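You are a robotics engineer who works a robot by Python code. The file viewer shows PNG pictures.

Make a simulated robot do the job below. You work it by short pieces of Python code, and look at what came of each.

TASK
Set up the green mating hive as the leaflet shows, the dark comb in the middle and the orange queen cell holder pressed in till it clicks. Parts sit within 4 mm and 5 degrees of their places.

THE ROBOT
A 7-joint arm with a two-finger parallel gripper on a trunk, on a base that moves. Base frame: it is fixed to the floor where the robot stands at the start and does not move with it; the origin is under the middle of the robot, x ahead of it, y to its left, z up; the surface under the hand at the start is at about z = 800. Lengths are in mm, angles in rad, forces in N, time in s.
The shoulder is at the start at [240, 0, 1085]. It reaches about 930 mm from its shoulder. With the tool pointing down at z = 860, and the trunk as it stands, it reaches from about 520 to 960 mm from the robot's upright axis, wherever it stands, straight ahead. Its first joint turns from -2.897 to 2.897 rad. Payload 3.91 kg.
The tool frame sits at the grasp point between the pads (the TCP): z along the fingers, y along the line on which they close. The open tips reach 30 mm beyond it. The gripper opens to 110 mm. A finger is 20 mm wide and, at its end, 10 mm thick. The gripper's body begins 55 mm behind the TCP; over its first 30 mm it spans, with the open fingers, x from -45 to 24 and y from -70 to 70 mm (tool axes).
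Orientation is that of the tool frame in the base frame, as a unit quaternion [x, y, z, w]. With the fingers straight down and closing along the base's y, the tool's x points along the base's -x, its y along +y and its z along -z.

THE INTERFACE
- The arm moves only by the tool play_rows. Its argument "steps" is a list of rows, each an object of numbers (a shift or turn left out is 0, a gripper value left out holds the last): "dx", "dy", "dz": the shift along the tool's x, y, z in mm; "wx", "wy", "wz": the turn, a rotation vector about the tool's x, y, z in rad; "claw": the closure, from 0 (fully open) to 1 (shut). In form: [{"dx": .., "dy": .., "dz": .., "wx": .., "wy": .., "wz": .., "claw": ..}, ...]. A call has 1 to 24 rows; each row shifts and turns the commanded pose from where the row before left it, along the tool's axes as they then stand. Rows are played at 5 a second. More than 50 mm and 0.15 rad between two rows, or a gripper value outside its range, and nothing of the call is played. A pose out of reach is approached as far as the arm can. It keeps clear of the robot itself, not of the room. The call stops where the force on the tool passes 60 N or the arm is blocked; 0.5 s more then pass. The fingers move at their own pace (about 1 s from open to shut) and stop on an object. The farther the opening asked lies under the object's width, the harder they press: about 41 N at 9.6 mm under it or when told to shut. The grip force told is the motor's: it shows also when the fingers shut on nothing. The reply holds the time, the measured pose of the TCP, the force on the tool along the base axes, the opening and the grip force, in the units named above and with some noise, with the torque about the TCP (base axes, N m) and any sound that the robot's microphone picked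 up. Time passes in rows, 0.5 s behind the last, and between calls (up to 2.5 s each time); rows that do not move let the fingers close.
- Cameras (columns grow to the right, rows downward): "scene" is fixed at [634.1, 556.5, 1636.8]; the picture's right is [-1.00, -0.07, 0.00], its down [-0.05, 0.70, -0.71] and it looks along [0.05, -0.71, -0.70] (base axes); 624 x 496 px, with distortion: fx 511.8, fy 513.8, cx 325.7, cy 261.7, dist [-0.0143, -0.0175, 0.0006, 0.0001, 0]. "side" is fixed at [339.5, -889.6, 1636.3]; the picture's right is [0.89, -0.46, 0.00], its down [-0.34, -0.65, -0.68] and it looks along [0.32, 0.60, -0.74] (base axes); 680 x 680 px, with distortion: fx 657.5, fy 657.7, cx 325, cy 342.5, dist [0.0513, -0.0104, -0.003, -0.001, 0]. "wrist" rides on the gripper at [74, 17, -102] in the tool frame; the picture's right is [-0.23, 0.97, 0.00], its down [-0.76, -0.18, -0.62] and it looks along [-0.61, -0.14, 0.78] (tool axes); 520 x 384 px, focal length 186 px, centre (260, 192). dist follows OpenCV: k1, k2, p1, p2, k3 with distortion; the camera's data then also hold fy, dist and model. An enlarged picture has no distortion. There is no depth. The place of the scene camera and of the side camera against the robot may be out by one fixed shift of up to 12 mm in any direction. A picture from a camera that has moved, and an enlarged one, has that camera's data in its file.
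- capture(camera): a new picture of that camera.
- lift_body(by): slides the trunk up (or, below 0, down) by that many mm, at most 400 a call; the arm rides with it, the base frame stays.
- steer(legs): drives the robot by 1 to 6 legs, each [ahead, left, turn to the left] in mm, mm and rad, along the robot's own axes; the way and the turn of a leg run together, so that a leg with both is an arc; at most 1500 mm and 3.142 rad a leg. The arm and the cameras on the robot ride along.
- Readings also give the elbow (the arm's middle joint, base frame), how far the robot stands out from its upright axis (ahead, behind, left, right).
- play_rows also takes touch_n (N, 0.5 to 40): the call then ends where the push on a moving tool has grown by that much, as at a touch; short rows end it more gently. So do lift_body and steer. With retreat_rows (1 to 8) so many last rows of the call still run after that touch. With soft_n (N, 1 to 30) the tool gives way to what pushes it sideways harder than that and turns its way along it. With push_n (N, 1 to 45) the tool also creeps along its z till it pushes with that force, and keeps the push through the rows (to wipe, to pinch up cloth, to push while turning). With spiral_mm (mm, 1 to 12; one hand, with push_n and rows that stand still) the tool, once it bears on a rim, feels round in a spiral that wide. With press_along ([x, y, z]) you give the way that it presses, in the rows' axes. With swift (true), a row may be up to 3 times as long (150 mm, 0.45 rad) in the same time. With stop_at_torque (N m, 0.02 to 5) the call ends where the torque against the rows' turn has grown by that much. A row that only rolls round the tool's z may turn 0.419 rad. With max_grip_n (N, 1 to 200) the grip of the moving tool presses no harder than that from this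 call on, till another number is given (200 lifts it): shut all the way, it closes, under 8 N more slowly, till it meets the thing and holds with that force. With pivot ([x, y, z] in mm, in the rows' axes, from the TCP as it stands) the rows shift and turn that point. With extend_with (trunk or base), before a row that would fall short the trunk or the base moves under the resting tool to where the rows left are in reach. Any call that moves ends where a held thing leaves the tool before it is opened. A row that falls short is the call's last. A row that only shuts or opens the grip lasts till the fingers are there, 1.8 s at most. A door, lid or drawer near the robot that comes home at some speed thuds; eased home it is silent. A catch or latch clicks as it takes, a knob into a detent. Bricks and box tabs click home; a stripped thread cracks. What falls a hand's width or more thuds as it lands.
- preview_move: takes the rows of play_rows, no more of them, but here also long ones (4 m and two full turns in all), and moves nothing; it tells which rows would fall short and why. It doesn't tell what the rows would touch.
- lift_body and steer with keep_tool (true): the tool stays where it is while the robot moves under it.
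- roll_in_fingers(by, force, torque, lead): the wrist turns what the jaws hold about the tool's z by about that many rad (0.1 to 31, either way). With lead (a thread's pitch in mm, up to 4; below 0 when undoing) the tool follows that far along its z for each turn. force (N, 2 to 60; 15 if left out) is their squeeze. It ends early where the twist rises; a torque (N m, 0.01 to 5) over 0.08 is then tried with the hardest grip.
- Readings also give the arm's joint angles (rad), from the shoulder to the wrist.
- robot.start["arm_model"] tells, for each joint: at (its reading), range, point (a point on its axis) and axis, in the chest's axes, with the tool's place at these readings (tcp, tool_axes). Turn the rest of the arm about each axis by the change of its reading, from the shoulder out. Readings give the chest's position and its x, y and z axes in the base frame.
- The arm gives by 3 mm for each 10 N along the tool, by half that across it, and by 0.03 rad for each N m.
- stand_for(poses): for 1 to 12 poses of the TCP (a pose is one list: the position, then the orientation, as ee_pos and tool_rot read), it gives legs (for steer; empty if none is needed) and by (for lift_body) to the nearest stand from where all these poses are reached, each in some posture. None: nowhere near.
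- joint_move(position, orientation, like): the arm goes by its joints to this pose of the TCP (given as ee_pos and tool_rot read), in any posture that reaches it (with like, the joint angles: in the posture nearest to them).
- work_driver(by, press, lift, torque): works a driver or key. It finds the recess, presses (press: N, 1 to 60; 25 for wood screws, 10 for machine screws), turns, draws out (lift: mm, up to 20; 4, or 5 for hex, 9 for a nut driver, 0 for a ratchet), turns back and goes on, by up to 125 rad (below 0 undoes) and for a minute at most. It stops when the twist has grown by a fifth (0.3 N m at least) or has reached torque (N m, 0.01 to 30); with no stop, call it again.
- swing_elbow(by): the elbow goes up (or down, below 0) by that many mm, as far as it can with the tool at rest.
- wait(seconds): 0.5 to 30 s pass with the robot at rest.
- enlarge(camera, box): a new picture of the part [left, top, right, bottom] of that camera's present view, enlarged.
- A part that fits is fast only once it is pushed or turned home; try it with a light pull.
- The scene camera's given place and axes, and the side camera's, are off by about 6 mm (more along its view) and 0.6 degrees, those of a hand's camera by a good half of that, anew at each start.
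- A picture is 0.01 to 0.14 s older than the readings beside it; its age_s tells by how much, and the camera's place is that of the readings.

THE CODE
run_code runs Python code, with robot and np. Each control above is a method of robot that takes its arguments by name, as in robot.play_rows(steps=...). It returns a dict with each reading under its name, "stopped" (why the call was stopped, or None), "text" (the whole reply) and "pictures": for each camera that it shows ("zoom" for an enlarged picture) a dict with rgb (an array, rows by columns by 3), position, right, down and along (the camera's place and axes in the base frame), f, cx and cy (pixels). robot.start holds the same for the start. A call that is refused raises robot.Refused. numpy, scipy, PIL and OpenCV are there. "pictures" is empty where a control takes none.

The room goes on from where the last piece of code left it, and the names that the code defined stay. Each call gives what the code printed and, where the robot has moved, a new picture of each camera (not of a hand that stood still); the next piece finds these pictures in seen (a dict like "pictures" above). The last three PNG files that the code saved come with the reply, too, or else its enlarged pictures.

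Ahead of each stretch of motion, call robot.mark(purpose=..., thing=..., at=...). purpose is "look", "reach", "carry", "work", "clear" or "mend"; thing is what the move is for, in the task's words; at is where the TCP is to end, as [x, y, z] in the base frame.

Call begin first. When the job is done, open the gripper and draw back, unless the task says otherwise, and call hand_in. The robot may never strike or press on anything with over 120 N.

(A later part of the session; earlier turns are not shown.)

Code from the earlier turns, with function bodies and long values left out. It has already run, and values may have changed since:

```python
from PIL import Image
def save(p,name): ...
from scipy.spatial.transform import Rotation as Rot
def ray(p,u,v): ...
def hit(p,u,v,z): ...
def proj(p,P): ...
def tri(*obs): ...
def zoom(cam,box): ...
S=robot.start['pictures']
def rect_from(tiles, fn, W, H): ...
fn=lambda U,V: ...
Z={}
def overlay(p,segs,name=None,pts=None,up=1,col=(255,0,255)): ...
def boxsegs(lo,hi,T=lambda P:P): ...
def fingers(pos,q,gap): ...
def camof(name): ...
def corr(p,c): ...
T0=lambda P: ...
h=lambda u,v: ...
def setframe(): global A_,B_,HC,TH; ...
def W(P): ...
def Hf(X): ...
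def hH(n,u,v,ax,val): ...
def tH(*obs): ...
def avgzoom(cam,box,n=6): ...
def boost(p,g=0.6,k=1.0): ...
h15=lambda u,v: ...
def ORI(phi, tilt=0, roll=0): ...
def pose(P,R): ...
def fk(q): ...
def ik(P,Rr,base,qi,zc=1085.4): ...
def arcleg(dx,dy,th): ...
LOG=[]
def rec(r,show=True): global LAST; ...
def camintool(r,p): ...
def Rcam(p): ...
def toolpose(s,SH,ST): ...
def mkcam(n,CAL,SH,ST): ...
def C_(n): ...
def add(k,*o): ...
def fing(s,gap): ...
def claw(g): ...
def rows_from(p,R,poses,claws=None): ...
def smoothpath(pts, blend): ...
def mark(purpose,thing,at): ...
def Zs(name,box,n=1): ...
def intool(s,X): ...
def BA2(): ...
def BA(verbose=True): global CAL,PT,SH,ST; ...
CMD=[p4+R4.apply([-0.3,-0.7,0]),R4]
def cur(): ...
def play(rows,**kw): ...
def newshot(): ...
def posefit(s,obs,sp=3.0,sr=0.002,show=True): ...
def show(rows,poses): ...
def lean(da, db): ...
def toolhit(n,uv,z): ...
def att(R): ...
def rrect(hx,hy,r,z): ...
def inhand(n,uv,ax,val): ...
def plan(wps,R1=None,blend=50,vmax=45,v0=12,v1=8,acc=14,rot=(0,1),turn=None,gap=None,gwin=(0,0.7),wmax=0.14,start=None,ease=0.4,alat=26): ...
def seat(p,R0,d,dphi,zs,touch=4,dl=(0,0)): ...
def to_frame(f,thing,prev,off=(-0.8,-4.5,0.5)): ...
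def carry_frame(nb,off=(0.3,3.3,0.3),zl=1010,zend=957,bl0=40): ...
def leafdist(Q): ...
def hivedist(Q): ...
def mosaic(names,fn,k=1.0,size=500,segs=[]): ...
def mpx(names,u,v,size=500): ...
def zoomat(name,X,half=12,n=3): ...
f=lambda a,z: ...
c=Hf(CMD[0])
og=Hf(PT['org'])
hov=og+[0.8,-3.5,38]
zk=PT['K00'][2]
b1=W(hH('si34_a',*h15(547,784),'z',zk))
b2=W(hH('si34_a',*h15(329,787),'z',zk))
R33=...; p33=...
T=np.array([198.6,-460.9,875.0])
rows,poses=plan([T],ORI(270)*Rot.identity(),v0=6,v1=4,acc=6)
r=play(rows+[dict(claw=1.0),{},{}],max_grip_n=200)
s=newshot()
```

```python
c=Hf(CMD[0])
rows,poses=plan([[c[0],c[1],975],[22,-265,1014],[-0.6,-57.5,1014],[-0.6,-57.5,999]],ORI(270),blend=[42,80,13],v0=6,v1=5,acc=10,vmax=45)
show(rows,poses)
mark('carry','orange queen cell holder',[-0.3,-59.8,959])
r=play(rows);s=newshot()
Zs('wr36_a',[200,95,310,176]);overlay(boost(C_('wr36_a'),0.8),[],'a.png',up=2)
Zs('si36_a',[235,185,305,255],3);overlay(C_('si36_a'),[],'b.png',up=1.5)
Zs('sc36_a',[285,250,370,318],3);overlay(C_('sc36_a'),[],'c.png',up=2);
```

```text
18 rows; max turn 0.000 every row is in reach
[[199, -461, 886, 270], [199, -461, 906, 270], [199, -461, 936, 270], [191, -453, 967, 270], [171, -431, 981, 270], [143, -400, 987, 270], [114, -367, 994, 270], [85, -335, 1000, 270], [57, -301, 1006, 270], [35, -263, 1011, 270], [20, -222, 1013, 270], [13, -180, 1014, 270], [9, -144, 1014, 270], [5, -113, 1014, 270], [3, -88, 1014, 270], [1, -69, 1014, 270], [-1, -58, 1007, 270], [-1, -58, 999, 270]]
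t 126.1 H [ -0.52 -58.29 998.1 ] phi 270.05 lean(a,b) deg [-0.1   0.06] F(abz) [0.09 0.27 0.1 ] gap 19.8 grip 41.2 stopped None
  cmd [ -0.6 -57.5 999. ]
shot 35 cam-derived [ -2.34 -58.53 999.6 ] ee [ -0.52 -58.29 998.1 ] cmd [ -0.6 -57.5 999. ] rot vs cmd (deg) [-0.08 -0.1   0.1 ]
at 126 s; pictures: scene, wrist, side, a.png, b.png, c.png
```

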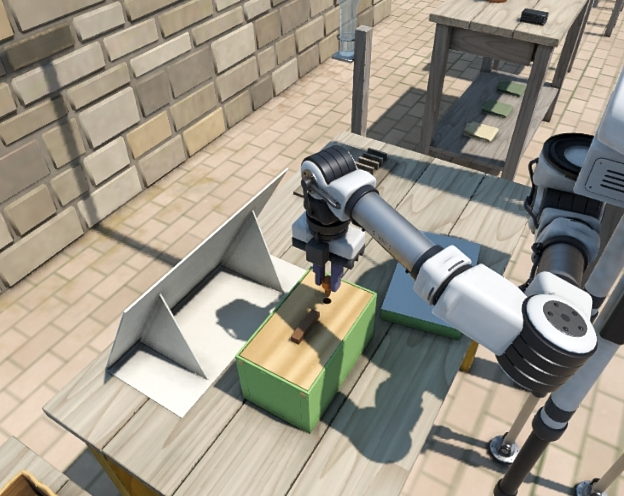

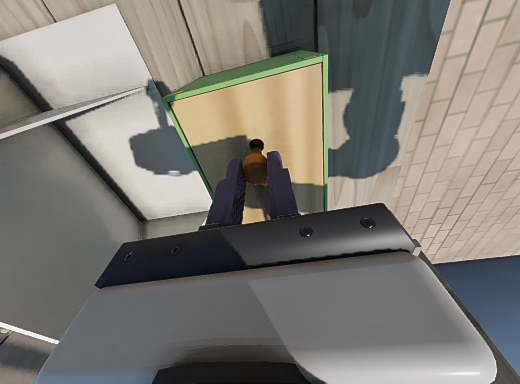

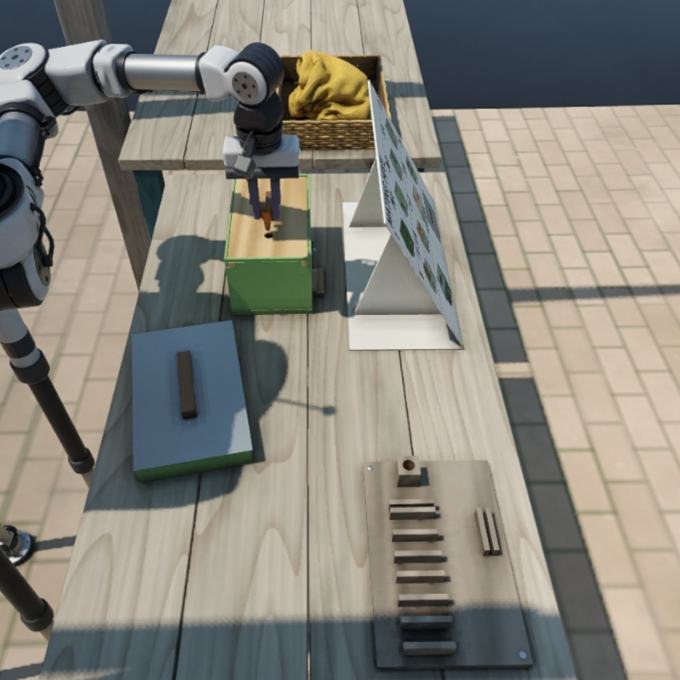

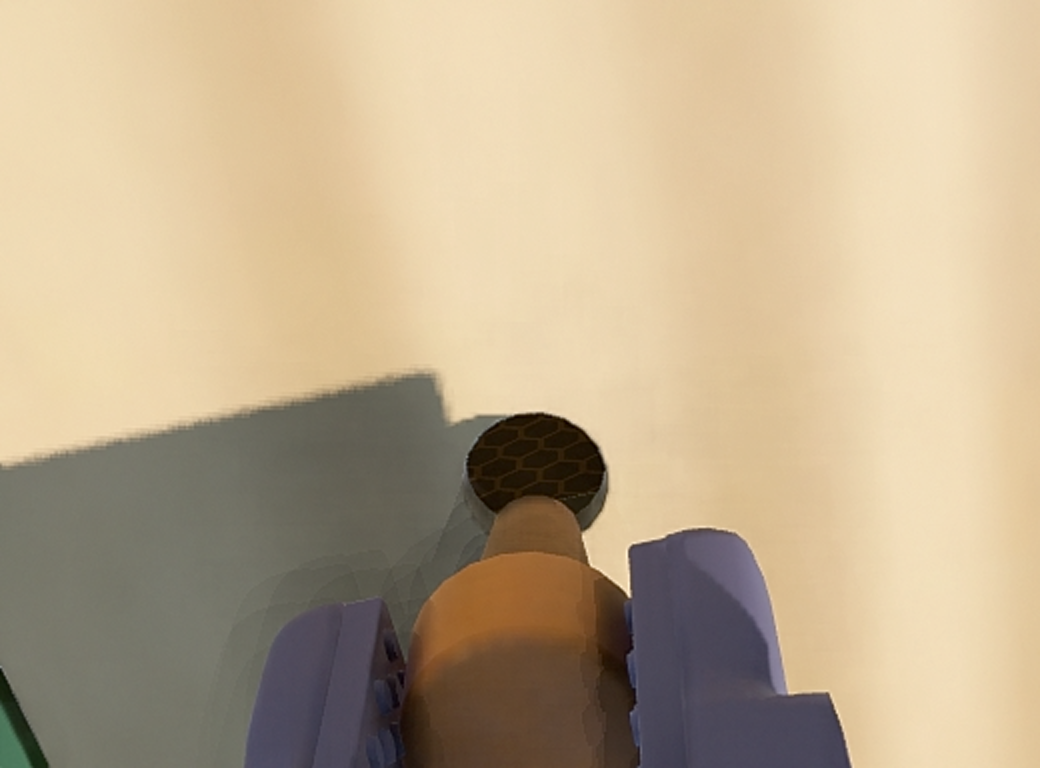

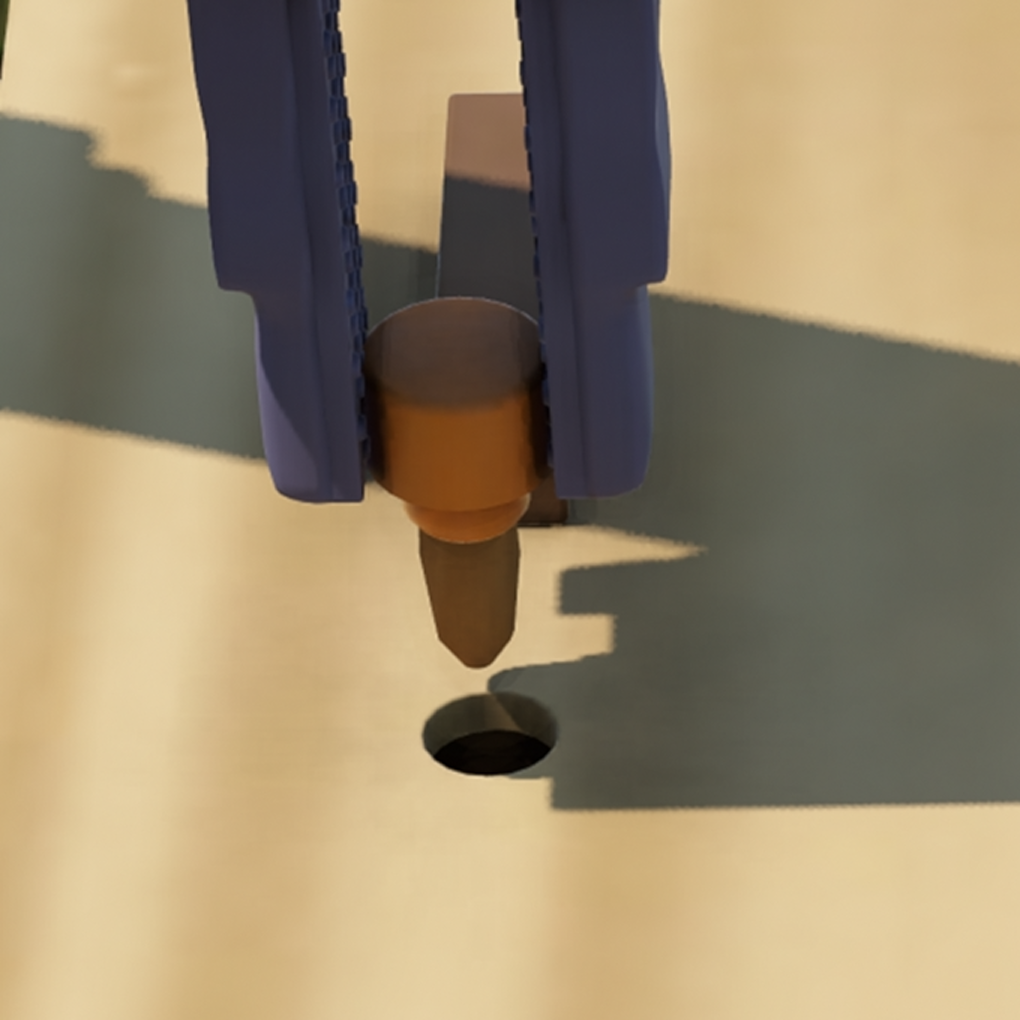

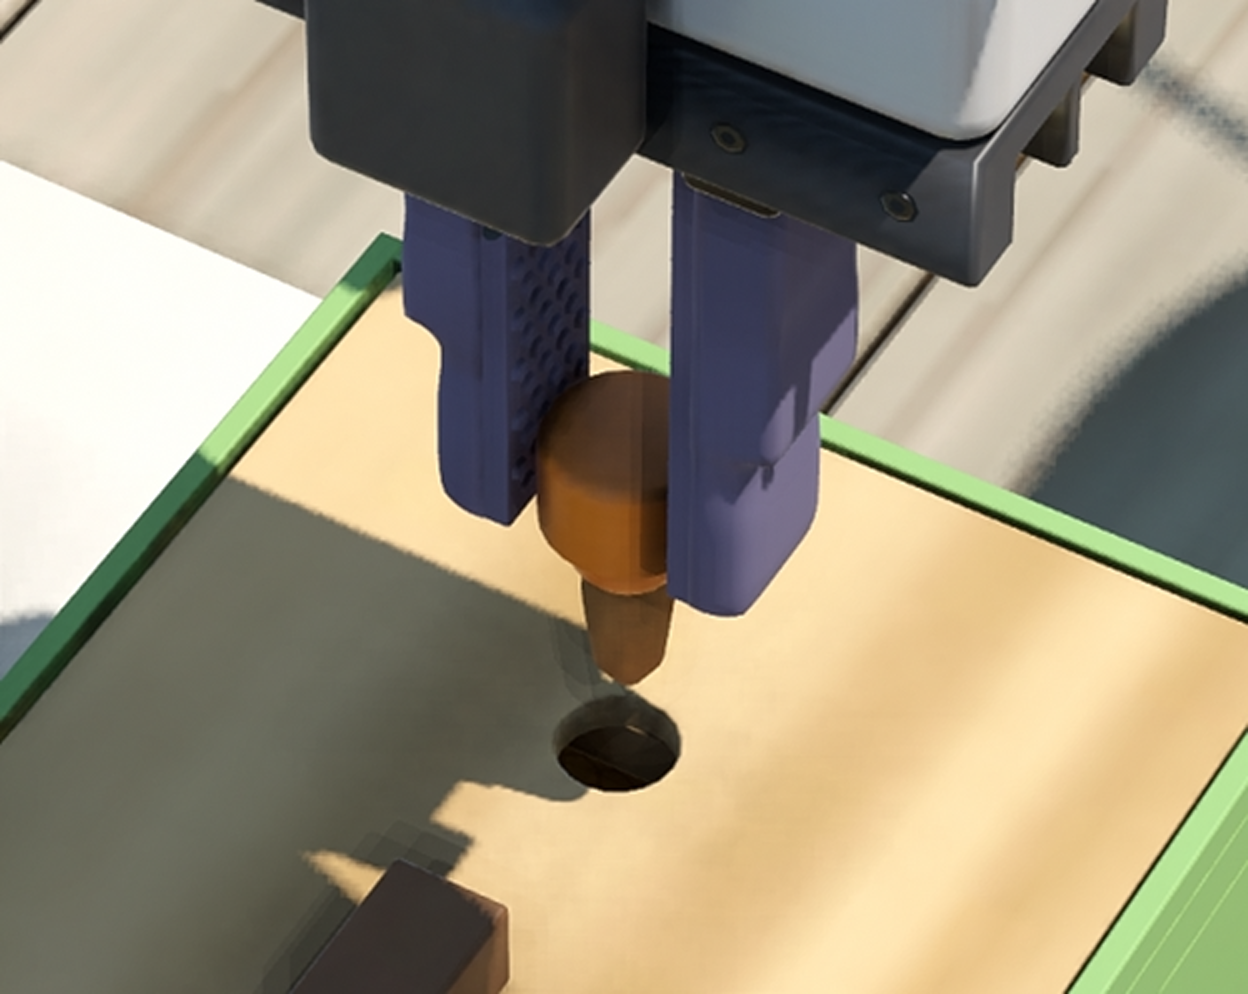

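```python
hole_,_=tH(('si36_a',*h15(489,733)),('sc36_a',*h(617,743)));tip,_1=tH(('si36_a',*h15(476,657)),('sc36_a',*h(629,674)));cap,_2=tH(('si36_a',*h15(454,352)),('sc36_a',*h(627,433)))
print(hole_,_,tip,_1,cap,_2)
Zs('wr36_b',[140,35,360,198])
def circ(c,r): t=np.linspace(0,2*np.pi,40);return W(np.array(c)+np.stack([r*np.cos(t),r*np.sin(t),0*t],1))
ax=(tip-cap)/np.linalg.norm(tip-cap)
segs=[circ(hole_,8),circ(cap+ax*0.7,10.7),circ(cap+ax*14,10.7),circ(cap+ax*21.5,7.3),circ(tip,2)]
overlay(C_('si36_a'),segs,'b.png',up=1.5);overlay(C_('sc36_a'),segs,'c.png',up=2)
overlay(C_('wr36_b'),[],'a.png',pts=np.array([PT['H00'],PT['H10'],W(hole_)]),up=2);
```

```text
[ -0.68 -59.31 927.42] [0.16 0.16] [ -1.47 -60.63 939.34] [0.07 0.07] [ -1.12 -60.66 981.67] [0.2 0.2]
at 126 s; pictures: b.png, c.png, a.png
```

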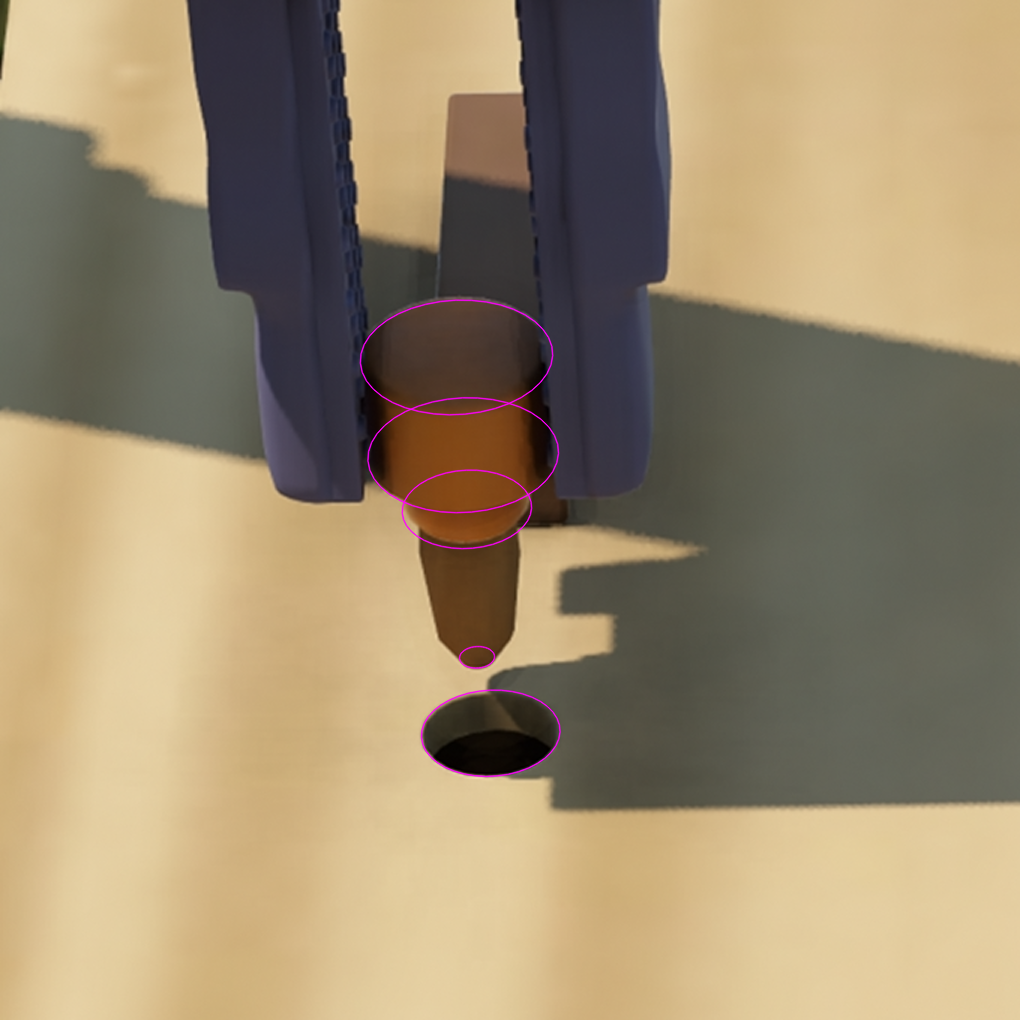

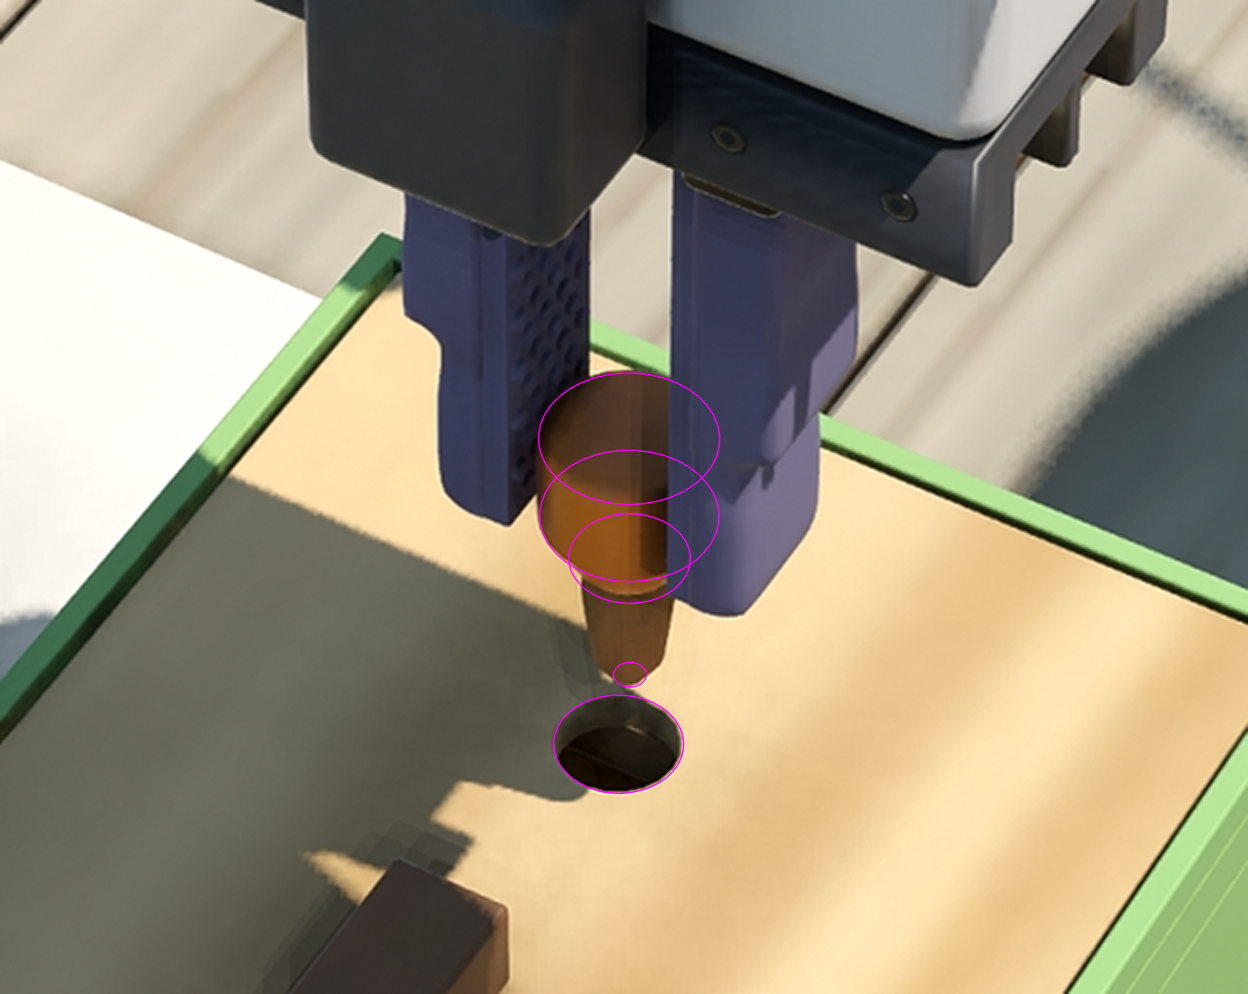

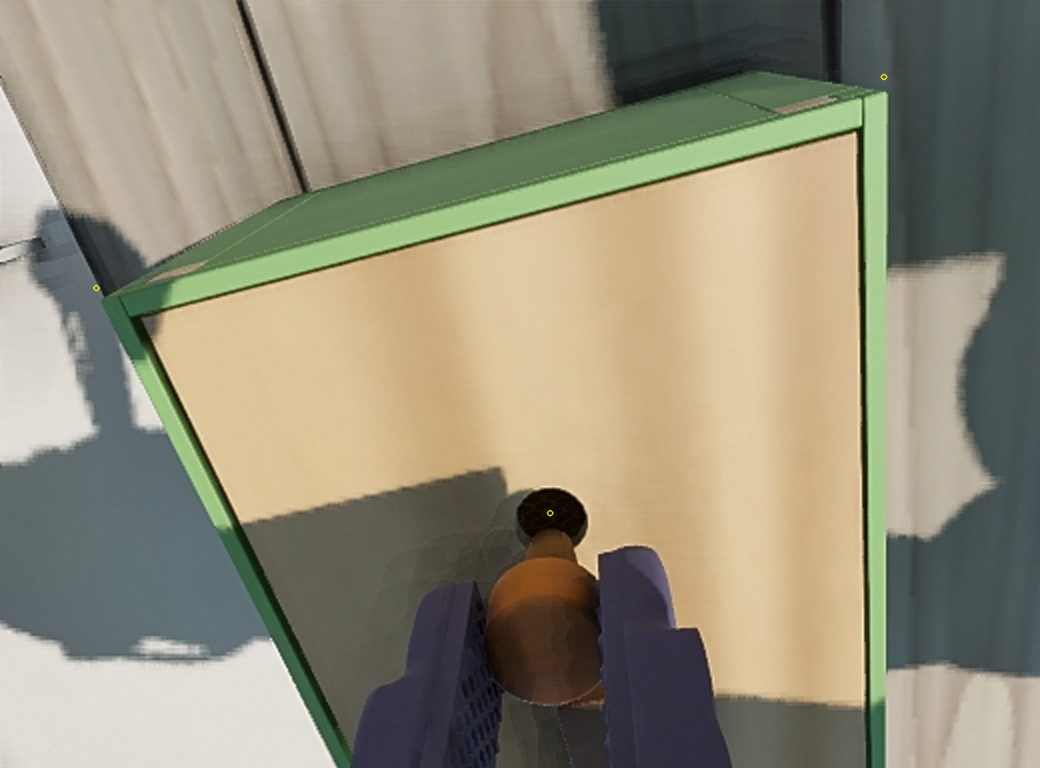

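```python
z_h=Hf(CMD[0])[2]
r=seat(CMD[0],CMD[1],(0.55,1.35),0,(3,8,14,20,26,30,33,35,37,39,41,42.5),touch=7);s=newshot()
print(r['text'] if not r['stopped'] else '')
Zs('si37_a',[235,185,305,255],3);overlay(C_('si37_a'),[circ(hole_,8)],'b.png',up=1.5)
Zs('sc37_a',[285,250,370,318],3);overlay(C_('sc37_a'),[circ(hole_,8)],'c.png',up=2);
```

```text
t 128.9 H [ -0.38 -57.44 958.7 ] phi 270.05 lean(a,b) deg [-0.32 -0.07] F(abz) [0.59 0.62 5.4 ] gap 19.8 grip 40.3 stopped None
  cmd [ -0.05 -56.15 956.5 ]
shot 36 cam-derived [ -1.73 -56.45 957.44] ee [ -0.38 -57.44 958.7 ] cmd [ -0.05 -56.15 956.5 ] rot vs cmd (deg) [-0.09 -0.28  0.26]
clock: 128.9
ee_pos: [672.8, -53.2, 958.7]
tool_rot: [-0.53, 0.848, -0.002, 0.002]
ft_force: [0.8, 0.3, 5.4]
torque: [0.01, 0.0, 0.02]
finger_gap: 19.8
finger_force: 40.3
joint angles: [-1.765, 1.658, 1.408, 2.112, 1.415, 1.66, 1.196]
elbow: [403.0, 186.1, 1123.7]
joints allow a turn about the tool's z of: [1.745, -3.665]
trunk travel left (down, up): [-602.0, 80.0]
robot x, y, heading: [62.1, -36.5, -0.468]
stands out: [609.0, 340.0, 423.0, 340.0]
chest position: [184.7, -103.2, 1087.4]
chest axes: [[0.8925, -0.451, 0.0004], [0.451, 0.8925, 0.0001], [-0.0004, 0.0001, 1.0]]
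heard: snap
at 129 s; pictures: scene, wrist, side, b.png, c.png
```

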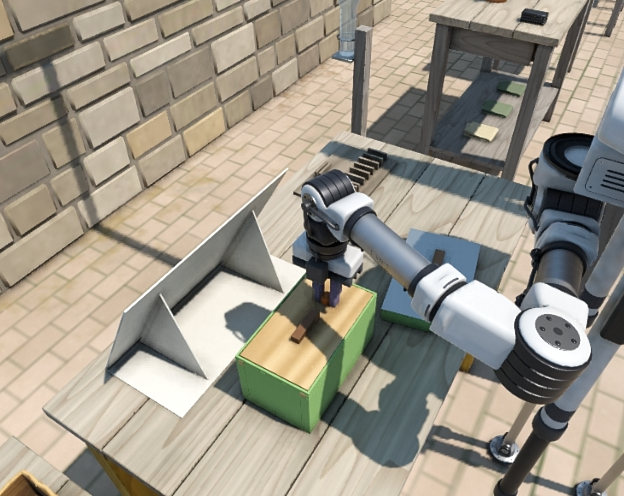

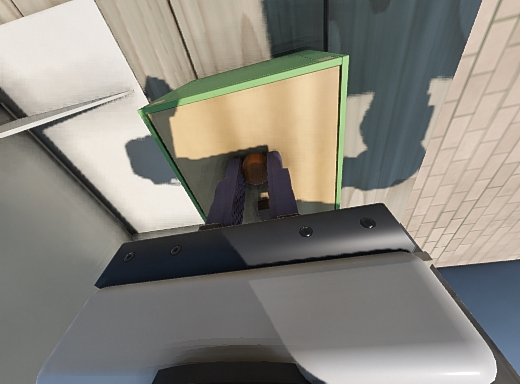

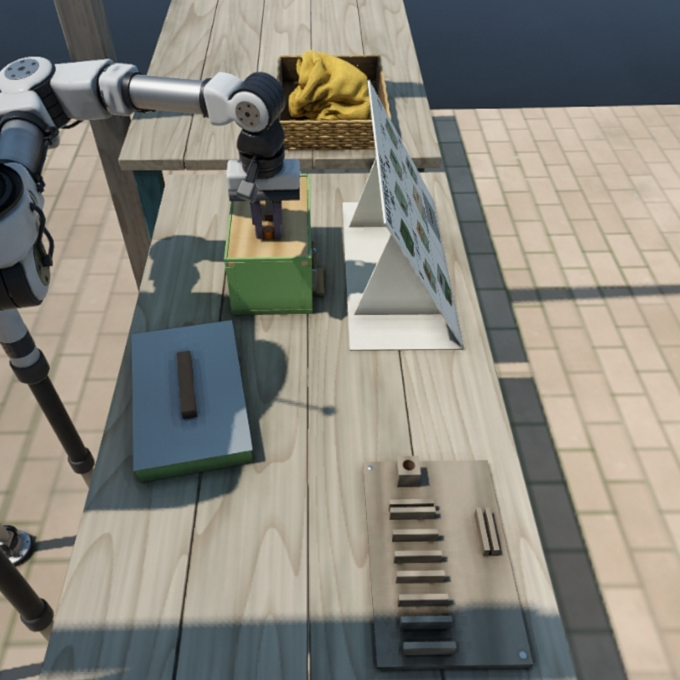

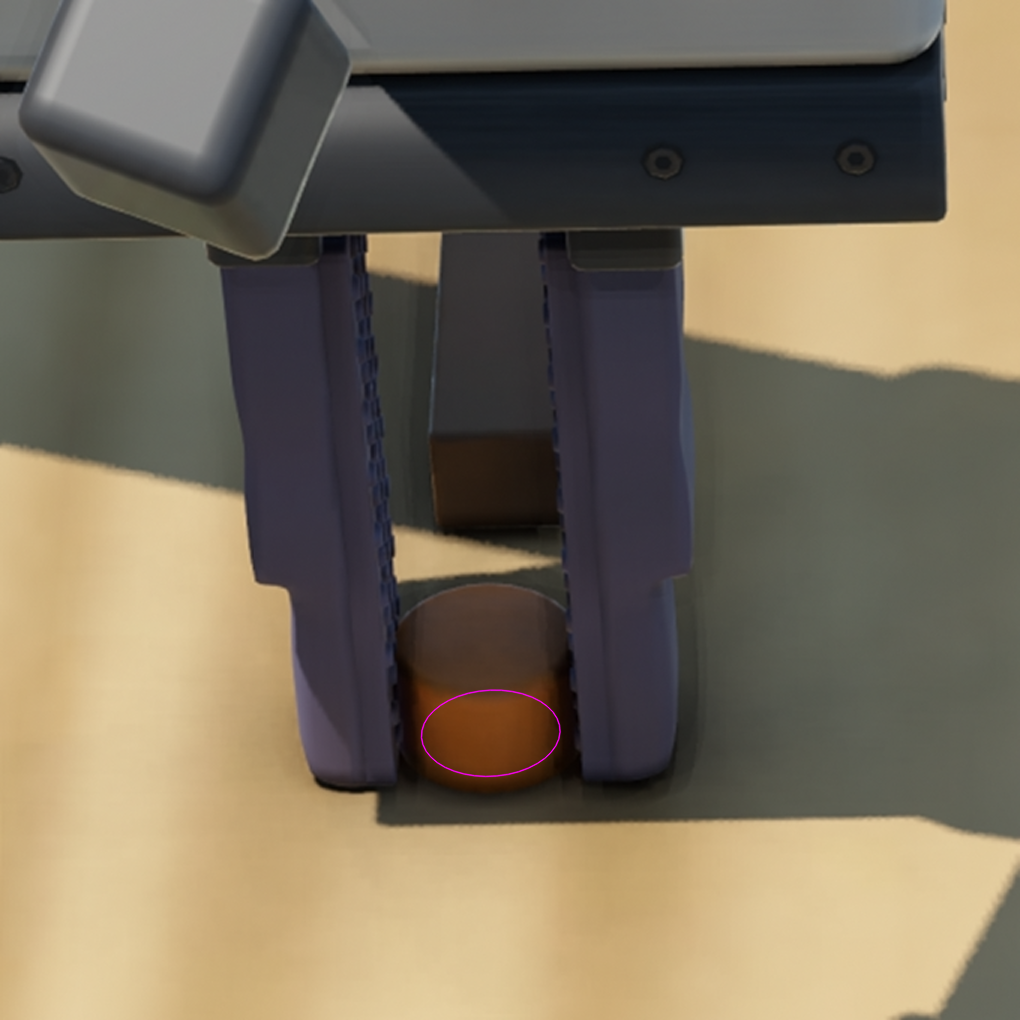

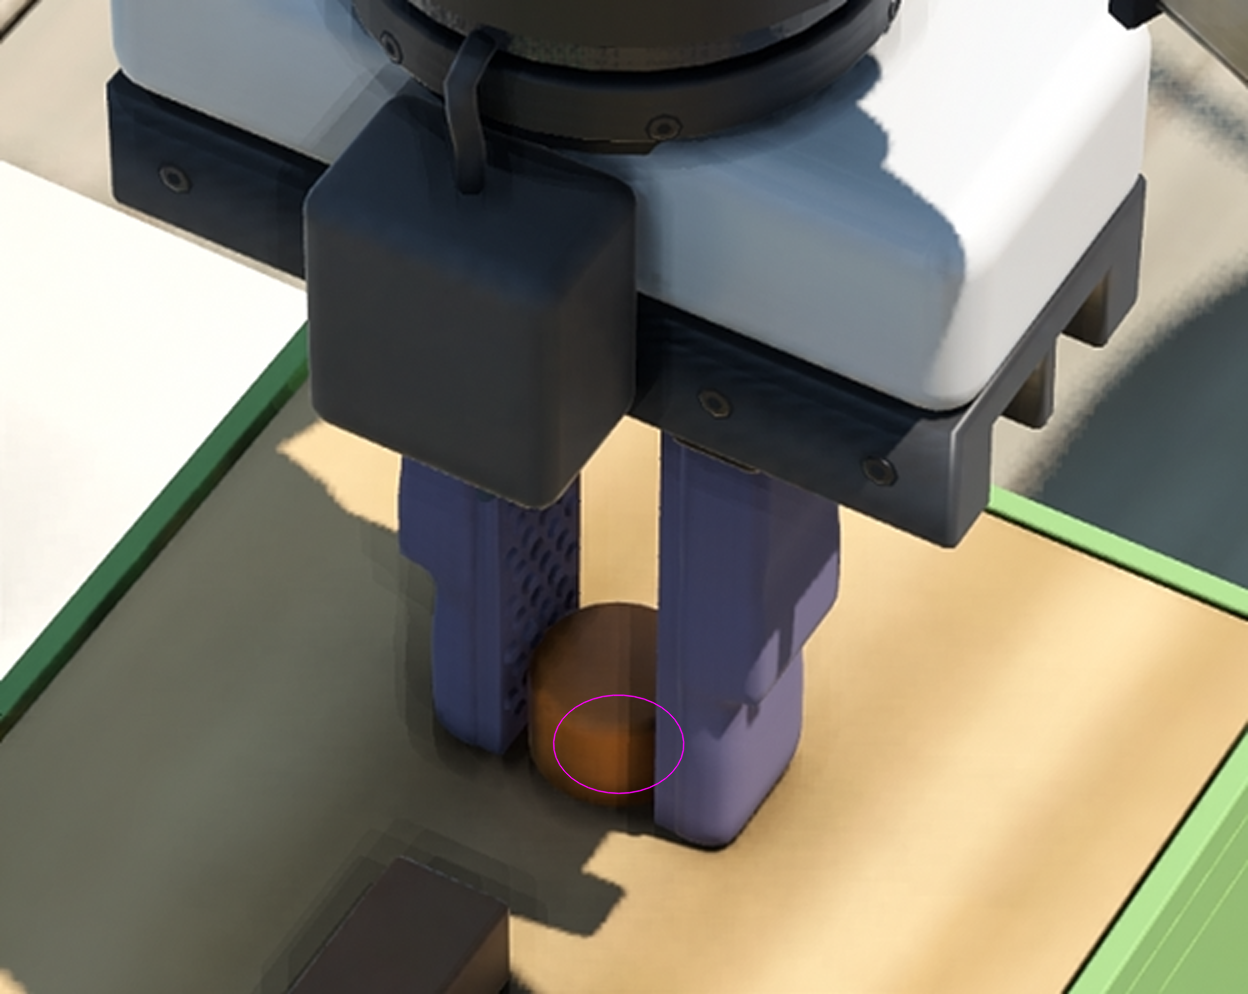

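```python
print([(l['clock'],l['heard']) for l in LOG if 'heard' in l])
print('cap top',tH(('si37_a',*h15(484,640)),('sc37_a',*h(616,665))))
Zs('si37_b',[215,205,328,300],3)
c=Hf(CMD[0]);R=CMD[1]
mark('work','orange queen cell holder',[hole_[0],hole_[1],958])
r=play(rows_from(*cur(),[(W(c+[0,0,z]),R) for z in(-1.5,-3,-3,-3)]));print([l for l in r['text'].split('\n') if 'heard' in l or 'mean' in l])
r=play(rows_from(*cur(),[(W(c+[0,0,z]),R) for z in(0,2,3.5,3.5,3.5)]));print([l for l in r['text'].split('\n') if 'heard' in l or 'mean' in l])
s=newshot()
Zs('si38_a',[235,185,305,255],3);overlay(C_('si38_a'),[circ(hole_,8)],'b.png',up=1.5)
Zs('si38_b',[215,205,328,300],3)
Image.fromarray(np.hstack([Z['si37_b']['rgb'],Z['si38_b']['rgb']]).astype(np.uint8)).save('a.png')
Zs('sc38_a',[285,250,370,318],3);overlay(C_('sc38_a'),[circ(hole_,8)],'c.png',up=2);
```

```text
[(128.9, 'snap')]
cap top (array([ -0.32, -59.74, 941.12]), array([0.23, 0.23]))
t 129.7 H [ -0.38 -57.44 958.7 ] phi 270.05 lean(a,b) deg [-0.26  0.02] F(abz) [-2.2  -0.52 12.4 ] gap 19.8 grip 41.1 stopped None
  cmd [ -0.05 -56.15 953.5 ]
['mean force: [-2.67, 0.79, 12.69]']
t 130.8 H [  1.01 -57.32 957.7 ] phi 270.05 lean(a,b) deg [0. 0.] F(abz) [-1.  -1.6 -1.1] gap 19.8 grip 41.3 stopped None
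  cmd [ -0.05 -56.15 960.  ]
['mean force: [-0.38, -0.15, -1.08]']
shot 37 cam-derived [ -0.99 -55.91 960.57] ee [  1.01 -57.32 957.7 ] cmd [ -0.05 -56.15 960.  ] rot vs cmd (deg) [-0.13 -0.01  0.16]
at 131 s; pictures: scene, wrist, side, b.png, a.png, c.png
```

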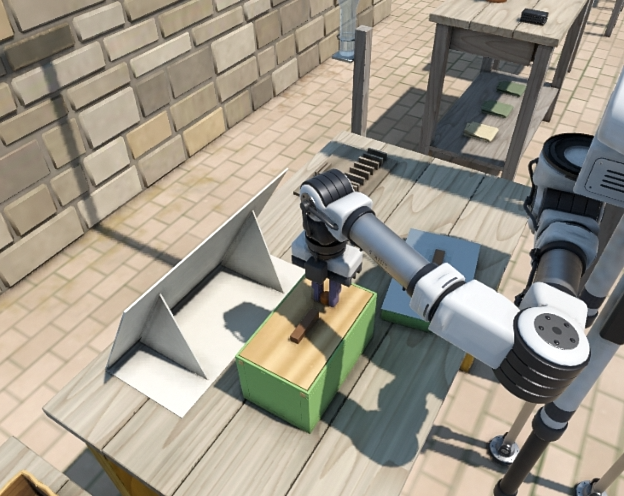

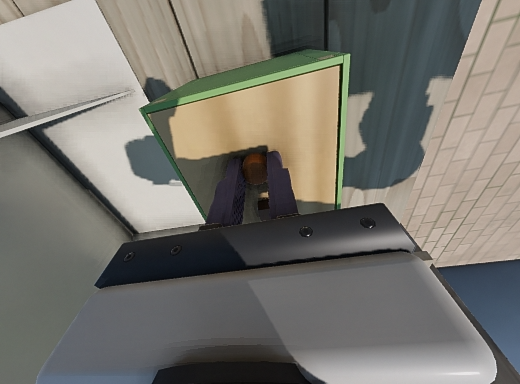

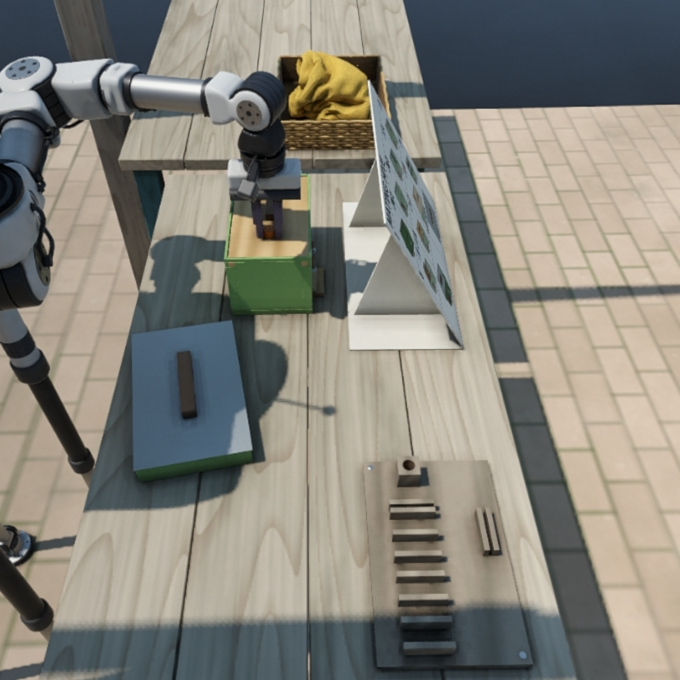

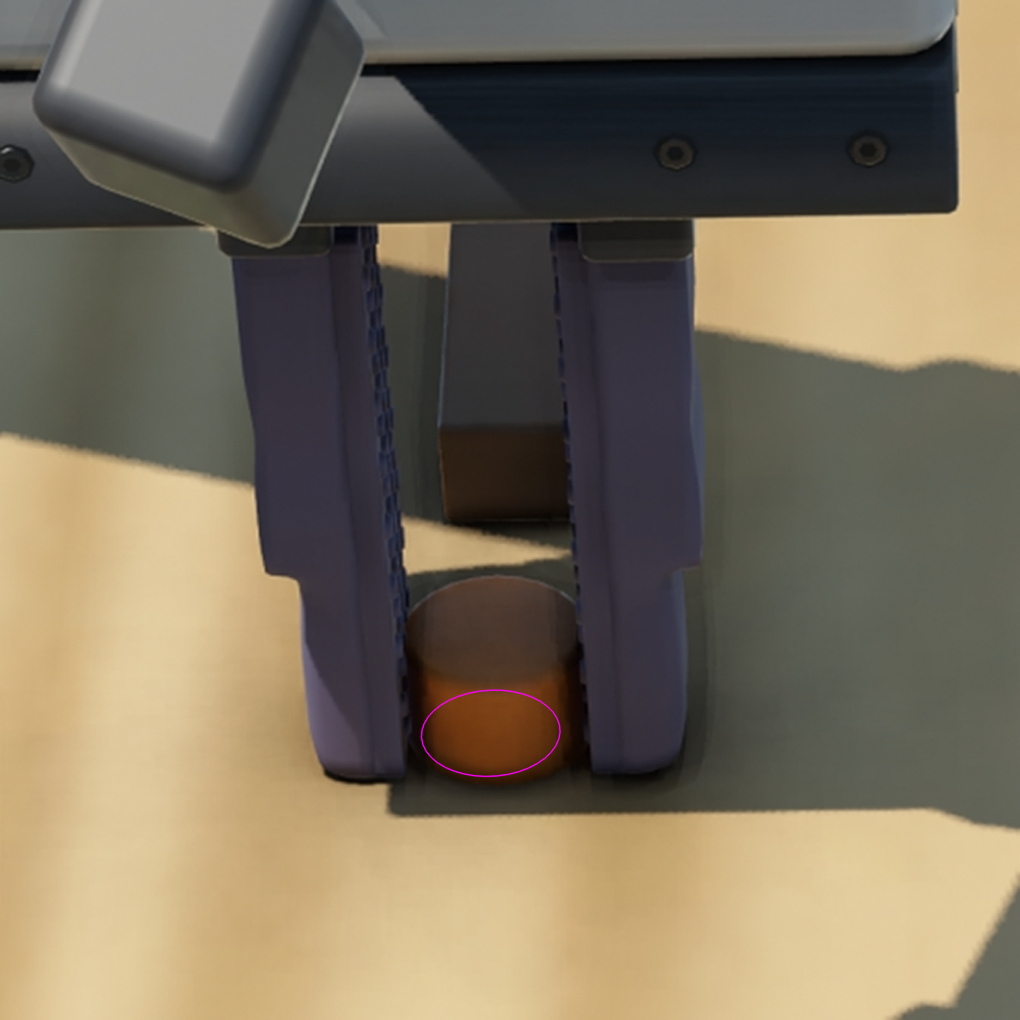

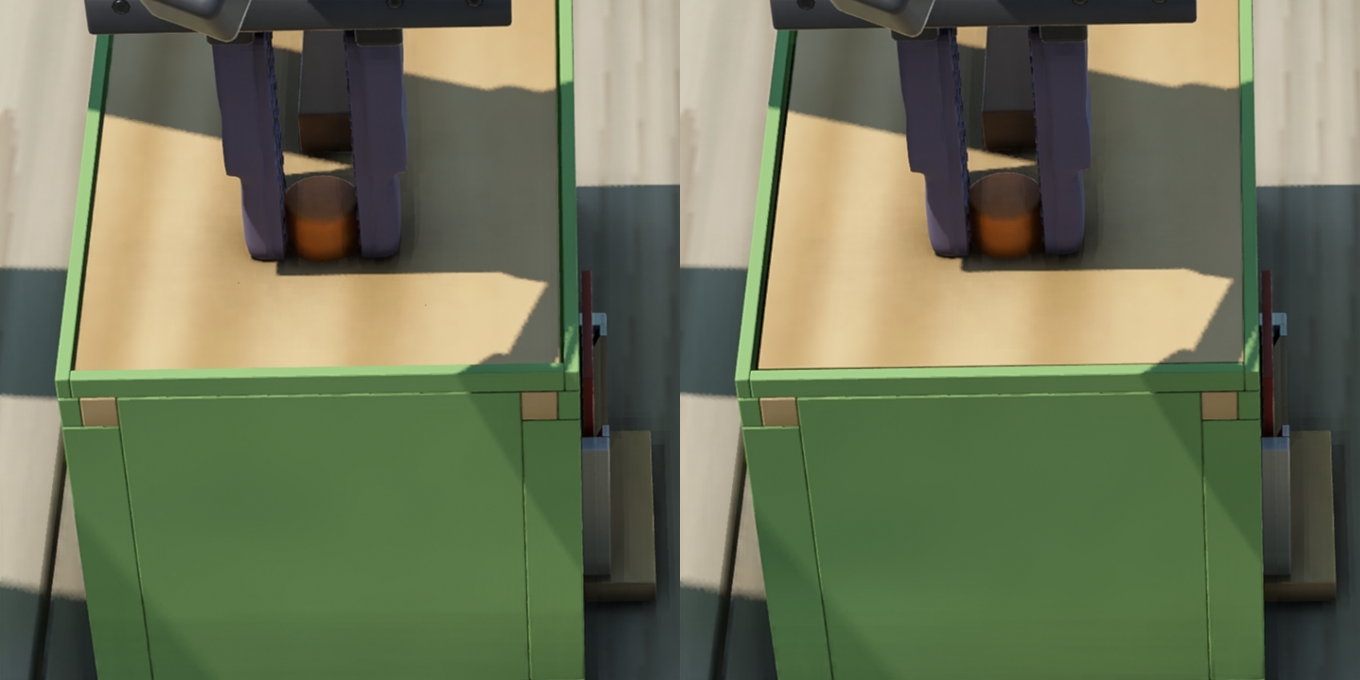

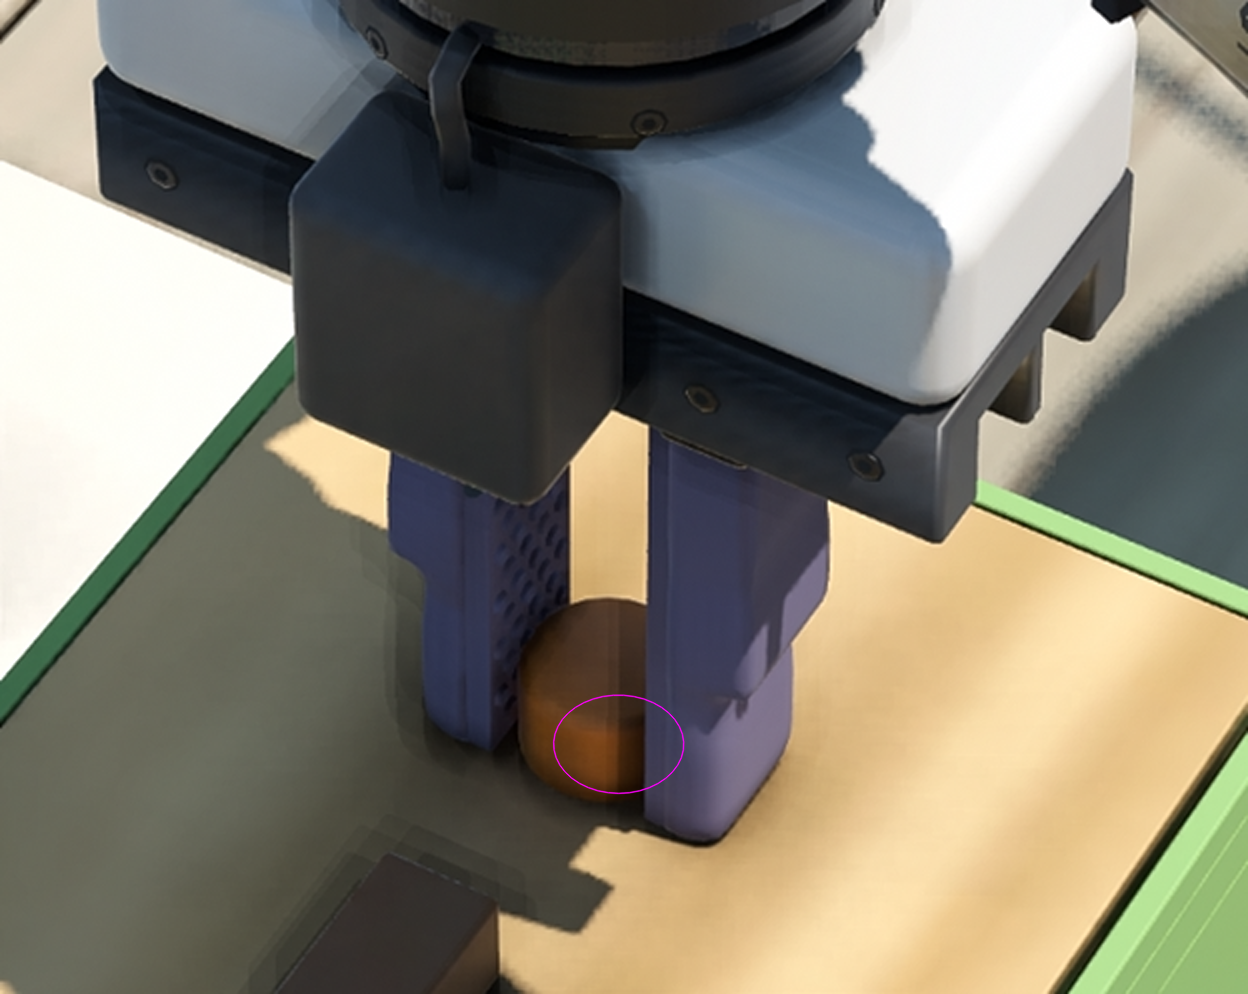

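```python
c=Hf(CMD[0]);R=CMD[1]
mark('clear','orange queen cell holder',[c[0]-8,c[1]-25,1000])
r=play(rows_from(*cur(),[(W(c+[-0.9,0,-1]),R),(W(c+[-1.0,0,-2.5]),R)])+[dict(claw=claw(38))]);print([l for l in r['text'].split('\n') if 'heard' in l or 'mean' in l])
c=Hf(CMD[0])
rows,poses=plan([[c[0],c[1],992],[c[0]-8,c[1]-25,1000]],blend=16,v0=10,v1=12,acc=10)
r=play(rows);print([l for l in r['text'].split('\n') if 'heard' in l or 'mean' in l])
sc=corr(S['scene'],CAL['scene'])
print('post foot',hH(sc,527,388,'z',0))
RF=np.array([Hf(PT[k]) for k in('R11','R01','R10')]);print(RF)
print(robot.stand_for(poses=[pose([-121.5,-312,868],ORI(280)),pose([-121.5,-312,1010],ORI(280)),pose([0,0,1010],ORI(270)),pose([0,0,960],ORI(270))])['text'])
for ba,bb in [(-665,-318),(-680,-318),(-635,-450)]:
    X=W([ba,bb,0]);base=(X[0],X[1],TH)
    for P,ph in (([-121.5,-312,868],280),([-121.5,-312,950],280),([-100,-280,1020],278),([-50,-150,1020],274),([0,0,965],270)):
        qi=np.array(LAST['joint angles']);q,e,el=ik(W(P),ORI(ph),base,qi);print((ba,bb),P,q,round(e,1),el)
Zs('sc39_a',[235,255,385,375]);overlay(C_('sc39_a'),[],'a.png',up=2);
```

```text
t 131.9 H [ -1.37 -57.7  957.2 ] phi 270.05 lean(a,b) deg [-0.26  0.02] F(abz) [3.05 0.6  2.7 ] gap 37.7 grip 0.1 stopped None
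  cmd [ -1.05 -56.15 957.5 ]
[]
t 133.1 H [  -8.93  -82.54 1000.  ] phi 270.05 lean(a,b) deg [-0.26  0.02] F(abz) [-0.14 -0.62  0.4 ] gap 38.1 grip 0.0 stopped None
  cmd [  -9.05  -81.15 1000.  ]
[]
post foot [-436.74 -765.66    0.  ]
[[ -65.03 -166.57  834.61]
 [-226.25 -195.77  834.67]
 [ -17.77 -425.56  834.61]]
legs: [[-75.0, -75.0, 0.0]]
by: 0.0
(-665, -318) [-121.5, -312, 868] [-1.26  1.54  1.6   2.47  1.62  1.58  0.18] 0.0 [-280.12   13.14 1072.1 ]
(-665, -318) [-121.5, -312, 950] [-1.28  1.8   1.41  2.45  1.3   1.49  0.22] 0.0 [-291.88    6.62 1173.29]
(-665, -318) [-100, -280, 1020] [-1.37  1.93  1.27  2.31  1.11  1.54  0.45] 0.0 [-325.99    2.47 1220.75]
(-665, -318) [-50, -150, 1020] [-1.49  1.8   1.32  2.05  1.25  1.68  0.89] 0.0 [-361.88   26.52 1175.66]
(-665, -318) [0, 0, 965] [-1.48  1.68  1.46  1.66  1.45  1.67  1.38] 0.0 [-357.76   34.67 1129.29]
(-680, -318) [-121.5, -312, 868] [-1.23  1.54  1.6   2.42  1.61  1.58  0.2 ] 0.0 [-287.2     9.59 1072.76]
(-680, -318) [-121.5, -312, 950] [-1.25  1.79  1.42  2.4   1.31  1.51  0.24] 0.0 [-297.64    3.66 1169.6 ]
(-680, -318) [-100, -280, 1020] [-1.34  1.92  1.29  2.27  1.13  1.55  0.46] 0.0 [-329.02   -0.06 1217.37]
(-680, -318) [-50, -150, 1020] [-1.45  1.8   1.34  2.    1.26  1.68  0.9 ] 0.0 [-363.26   23.89 1175.08]
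(-680, -318) [0, 0, 965] [-1.44  1.68  1.46  1.61  1.45  1.67  1.39] 0.0 [-358.07   31.52 1129.47]
(-635, -450) [-121.5, -312, 868] [-1.7   1.55  1.61  2.46  1.61  1.56  0.63] 0.0 [-405.96  -88.55 1077.82]
(-635, -450) [-121.5, -312, 950] [-1.71  1.71  1.38  2.44  1.34  1.59  0.65] 0.0 [-409.12  -92.98 1141.64]
(-635, -450) [-100, -280, 1020] [-1.71  1.8   1.24  2.27  1.19  1.67  0.82] 0.0 [-410.48 -100.54 1177.4 ]
(-635, -450) [-50, -150, 1020] [-1.68  1.74  1.33  1.89  1.33  1.74  1.25] 0.0 [-400.81  -95.27 1155.79]
(-635, -450) [0, 0, 965] [-1.53  1.68  1.48  1.36  1.49  1.68  1.74] 0.0 [-346.62  -93.96 1126.83]
at 133 s; pictures: scene, wrist, side, a.png
```

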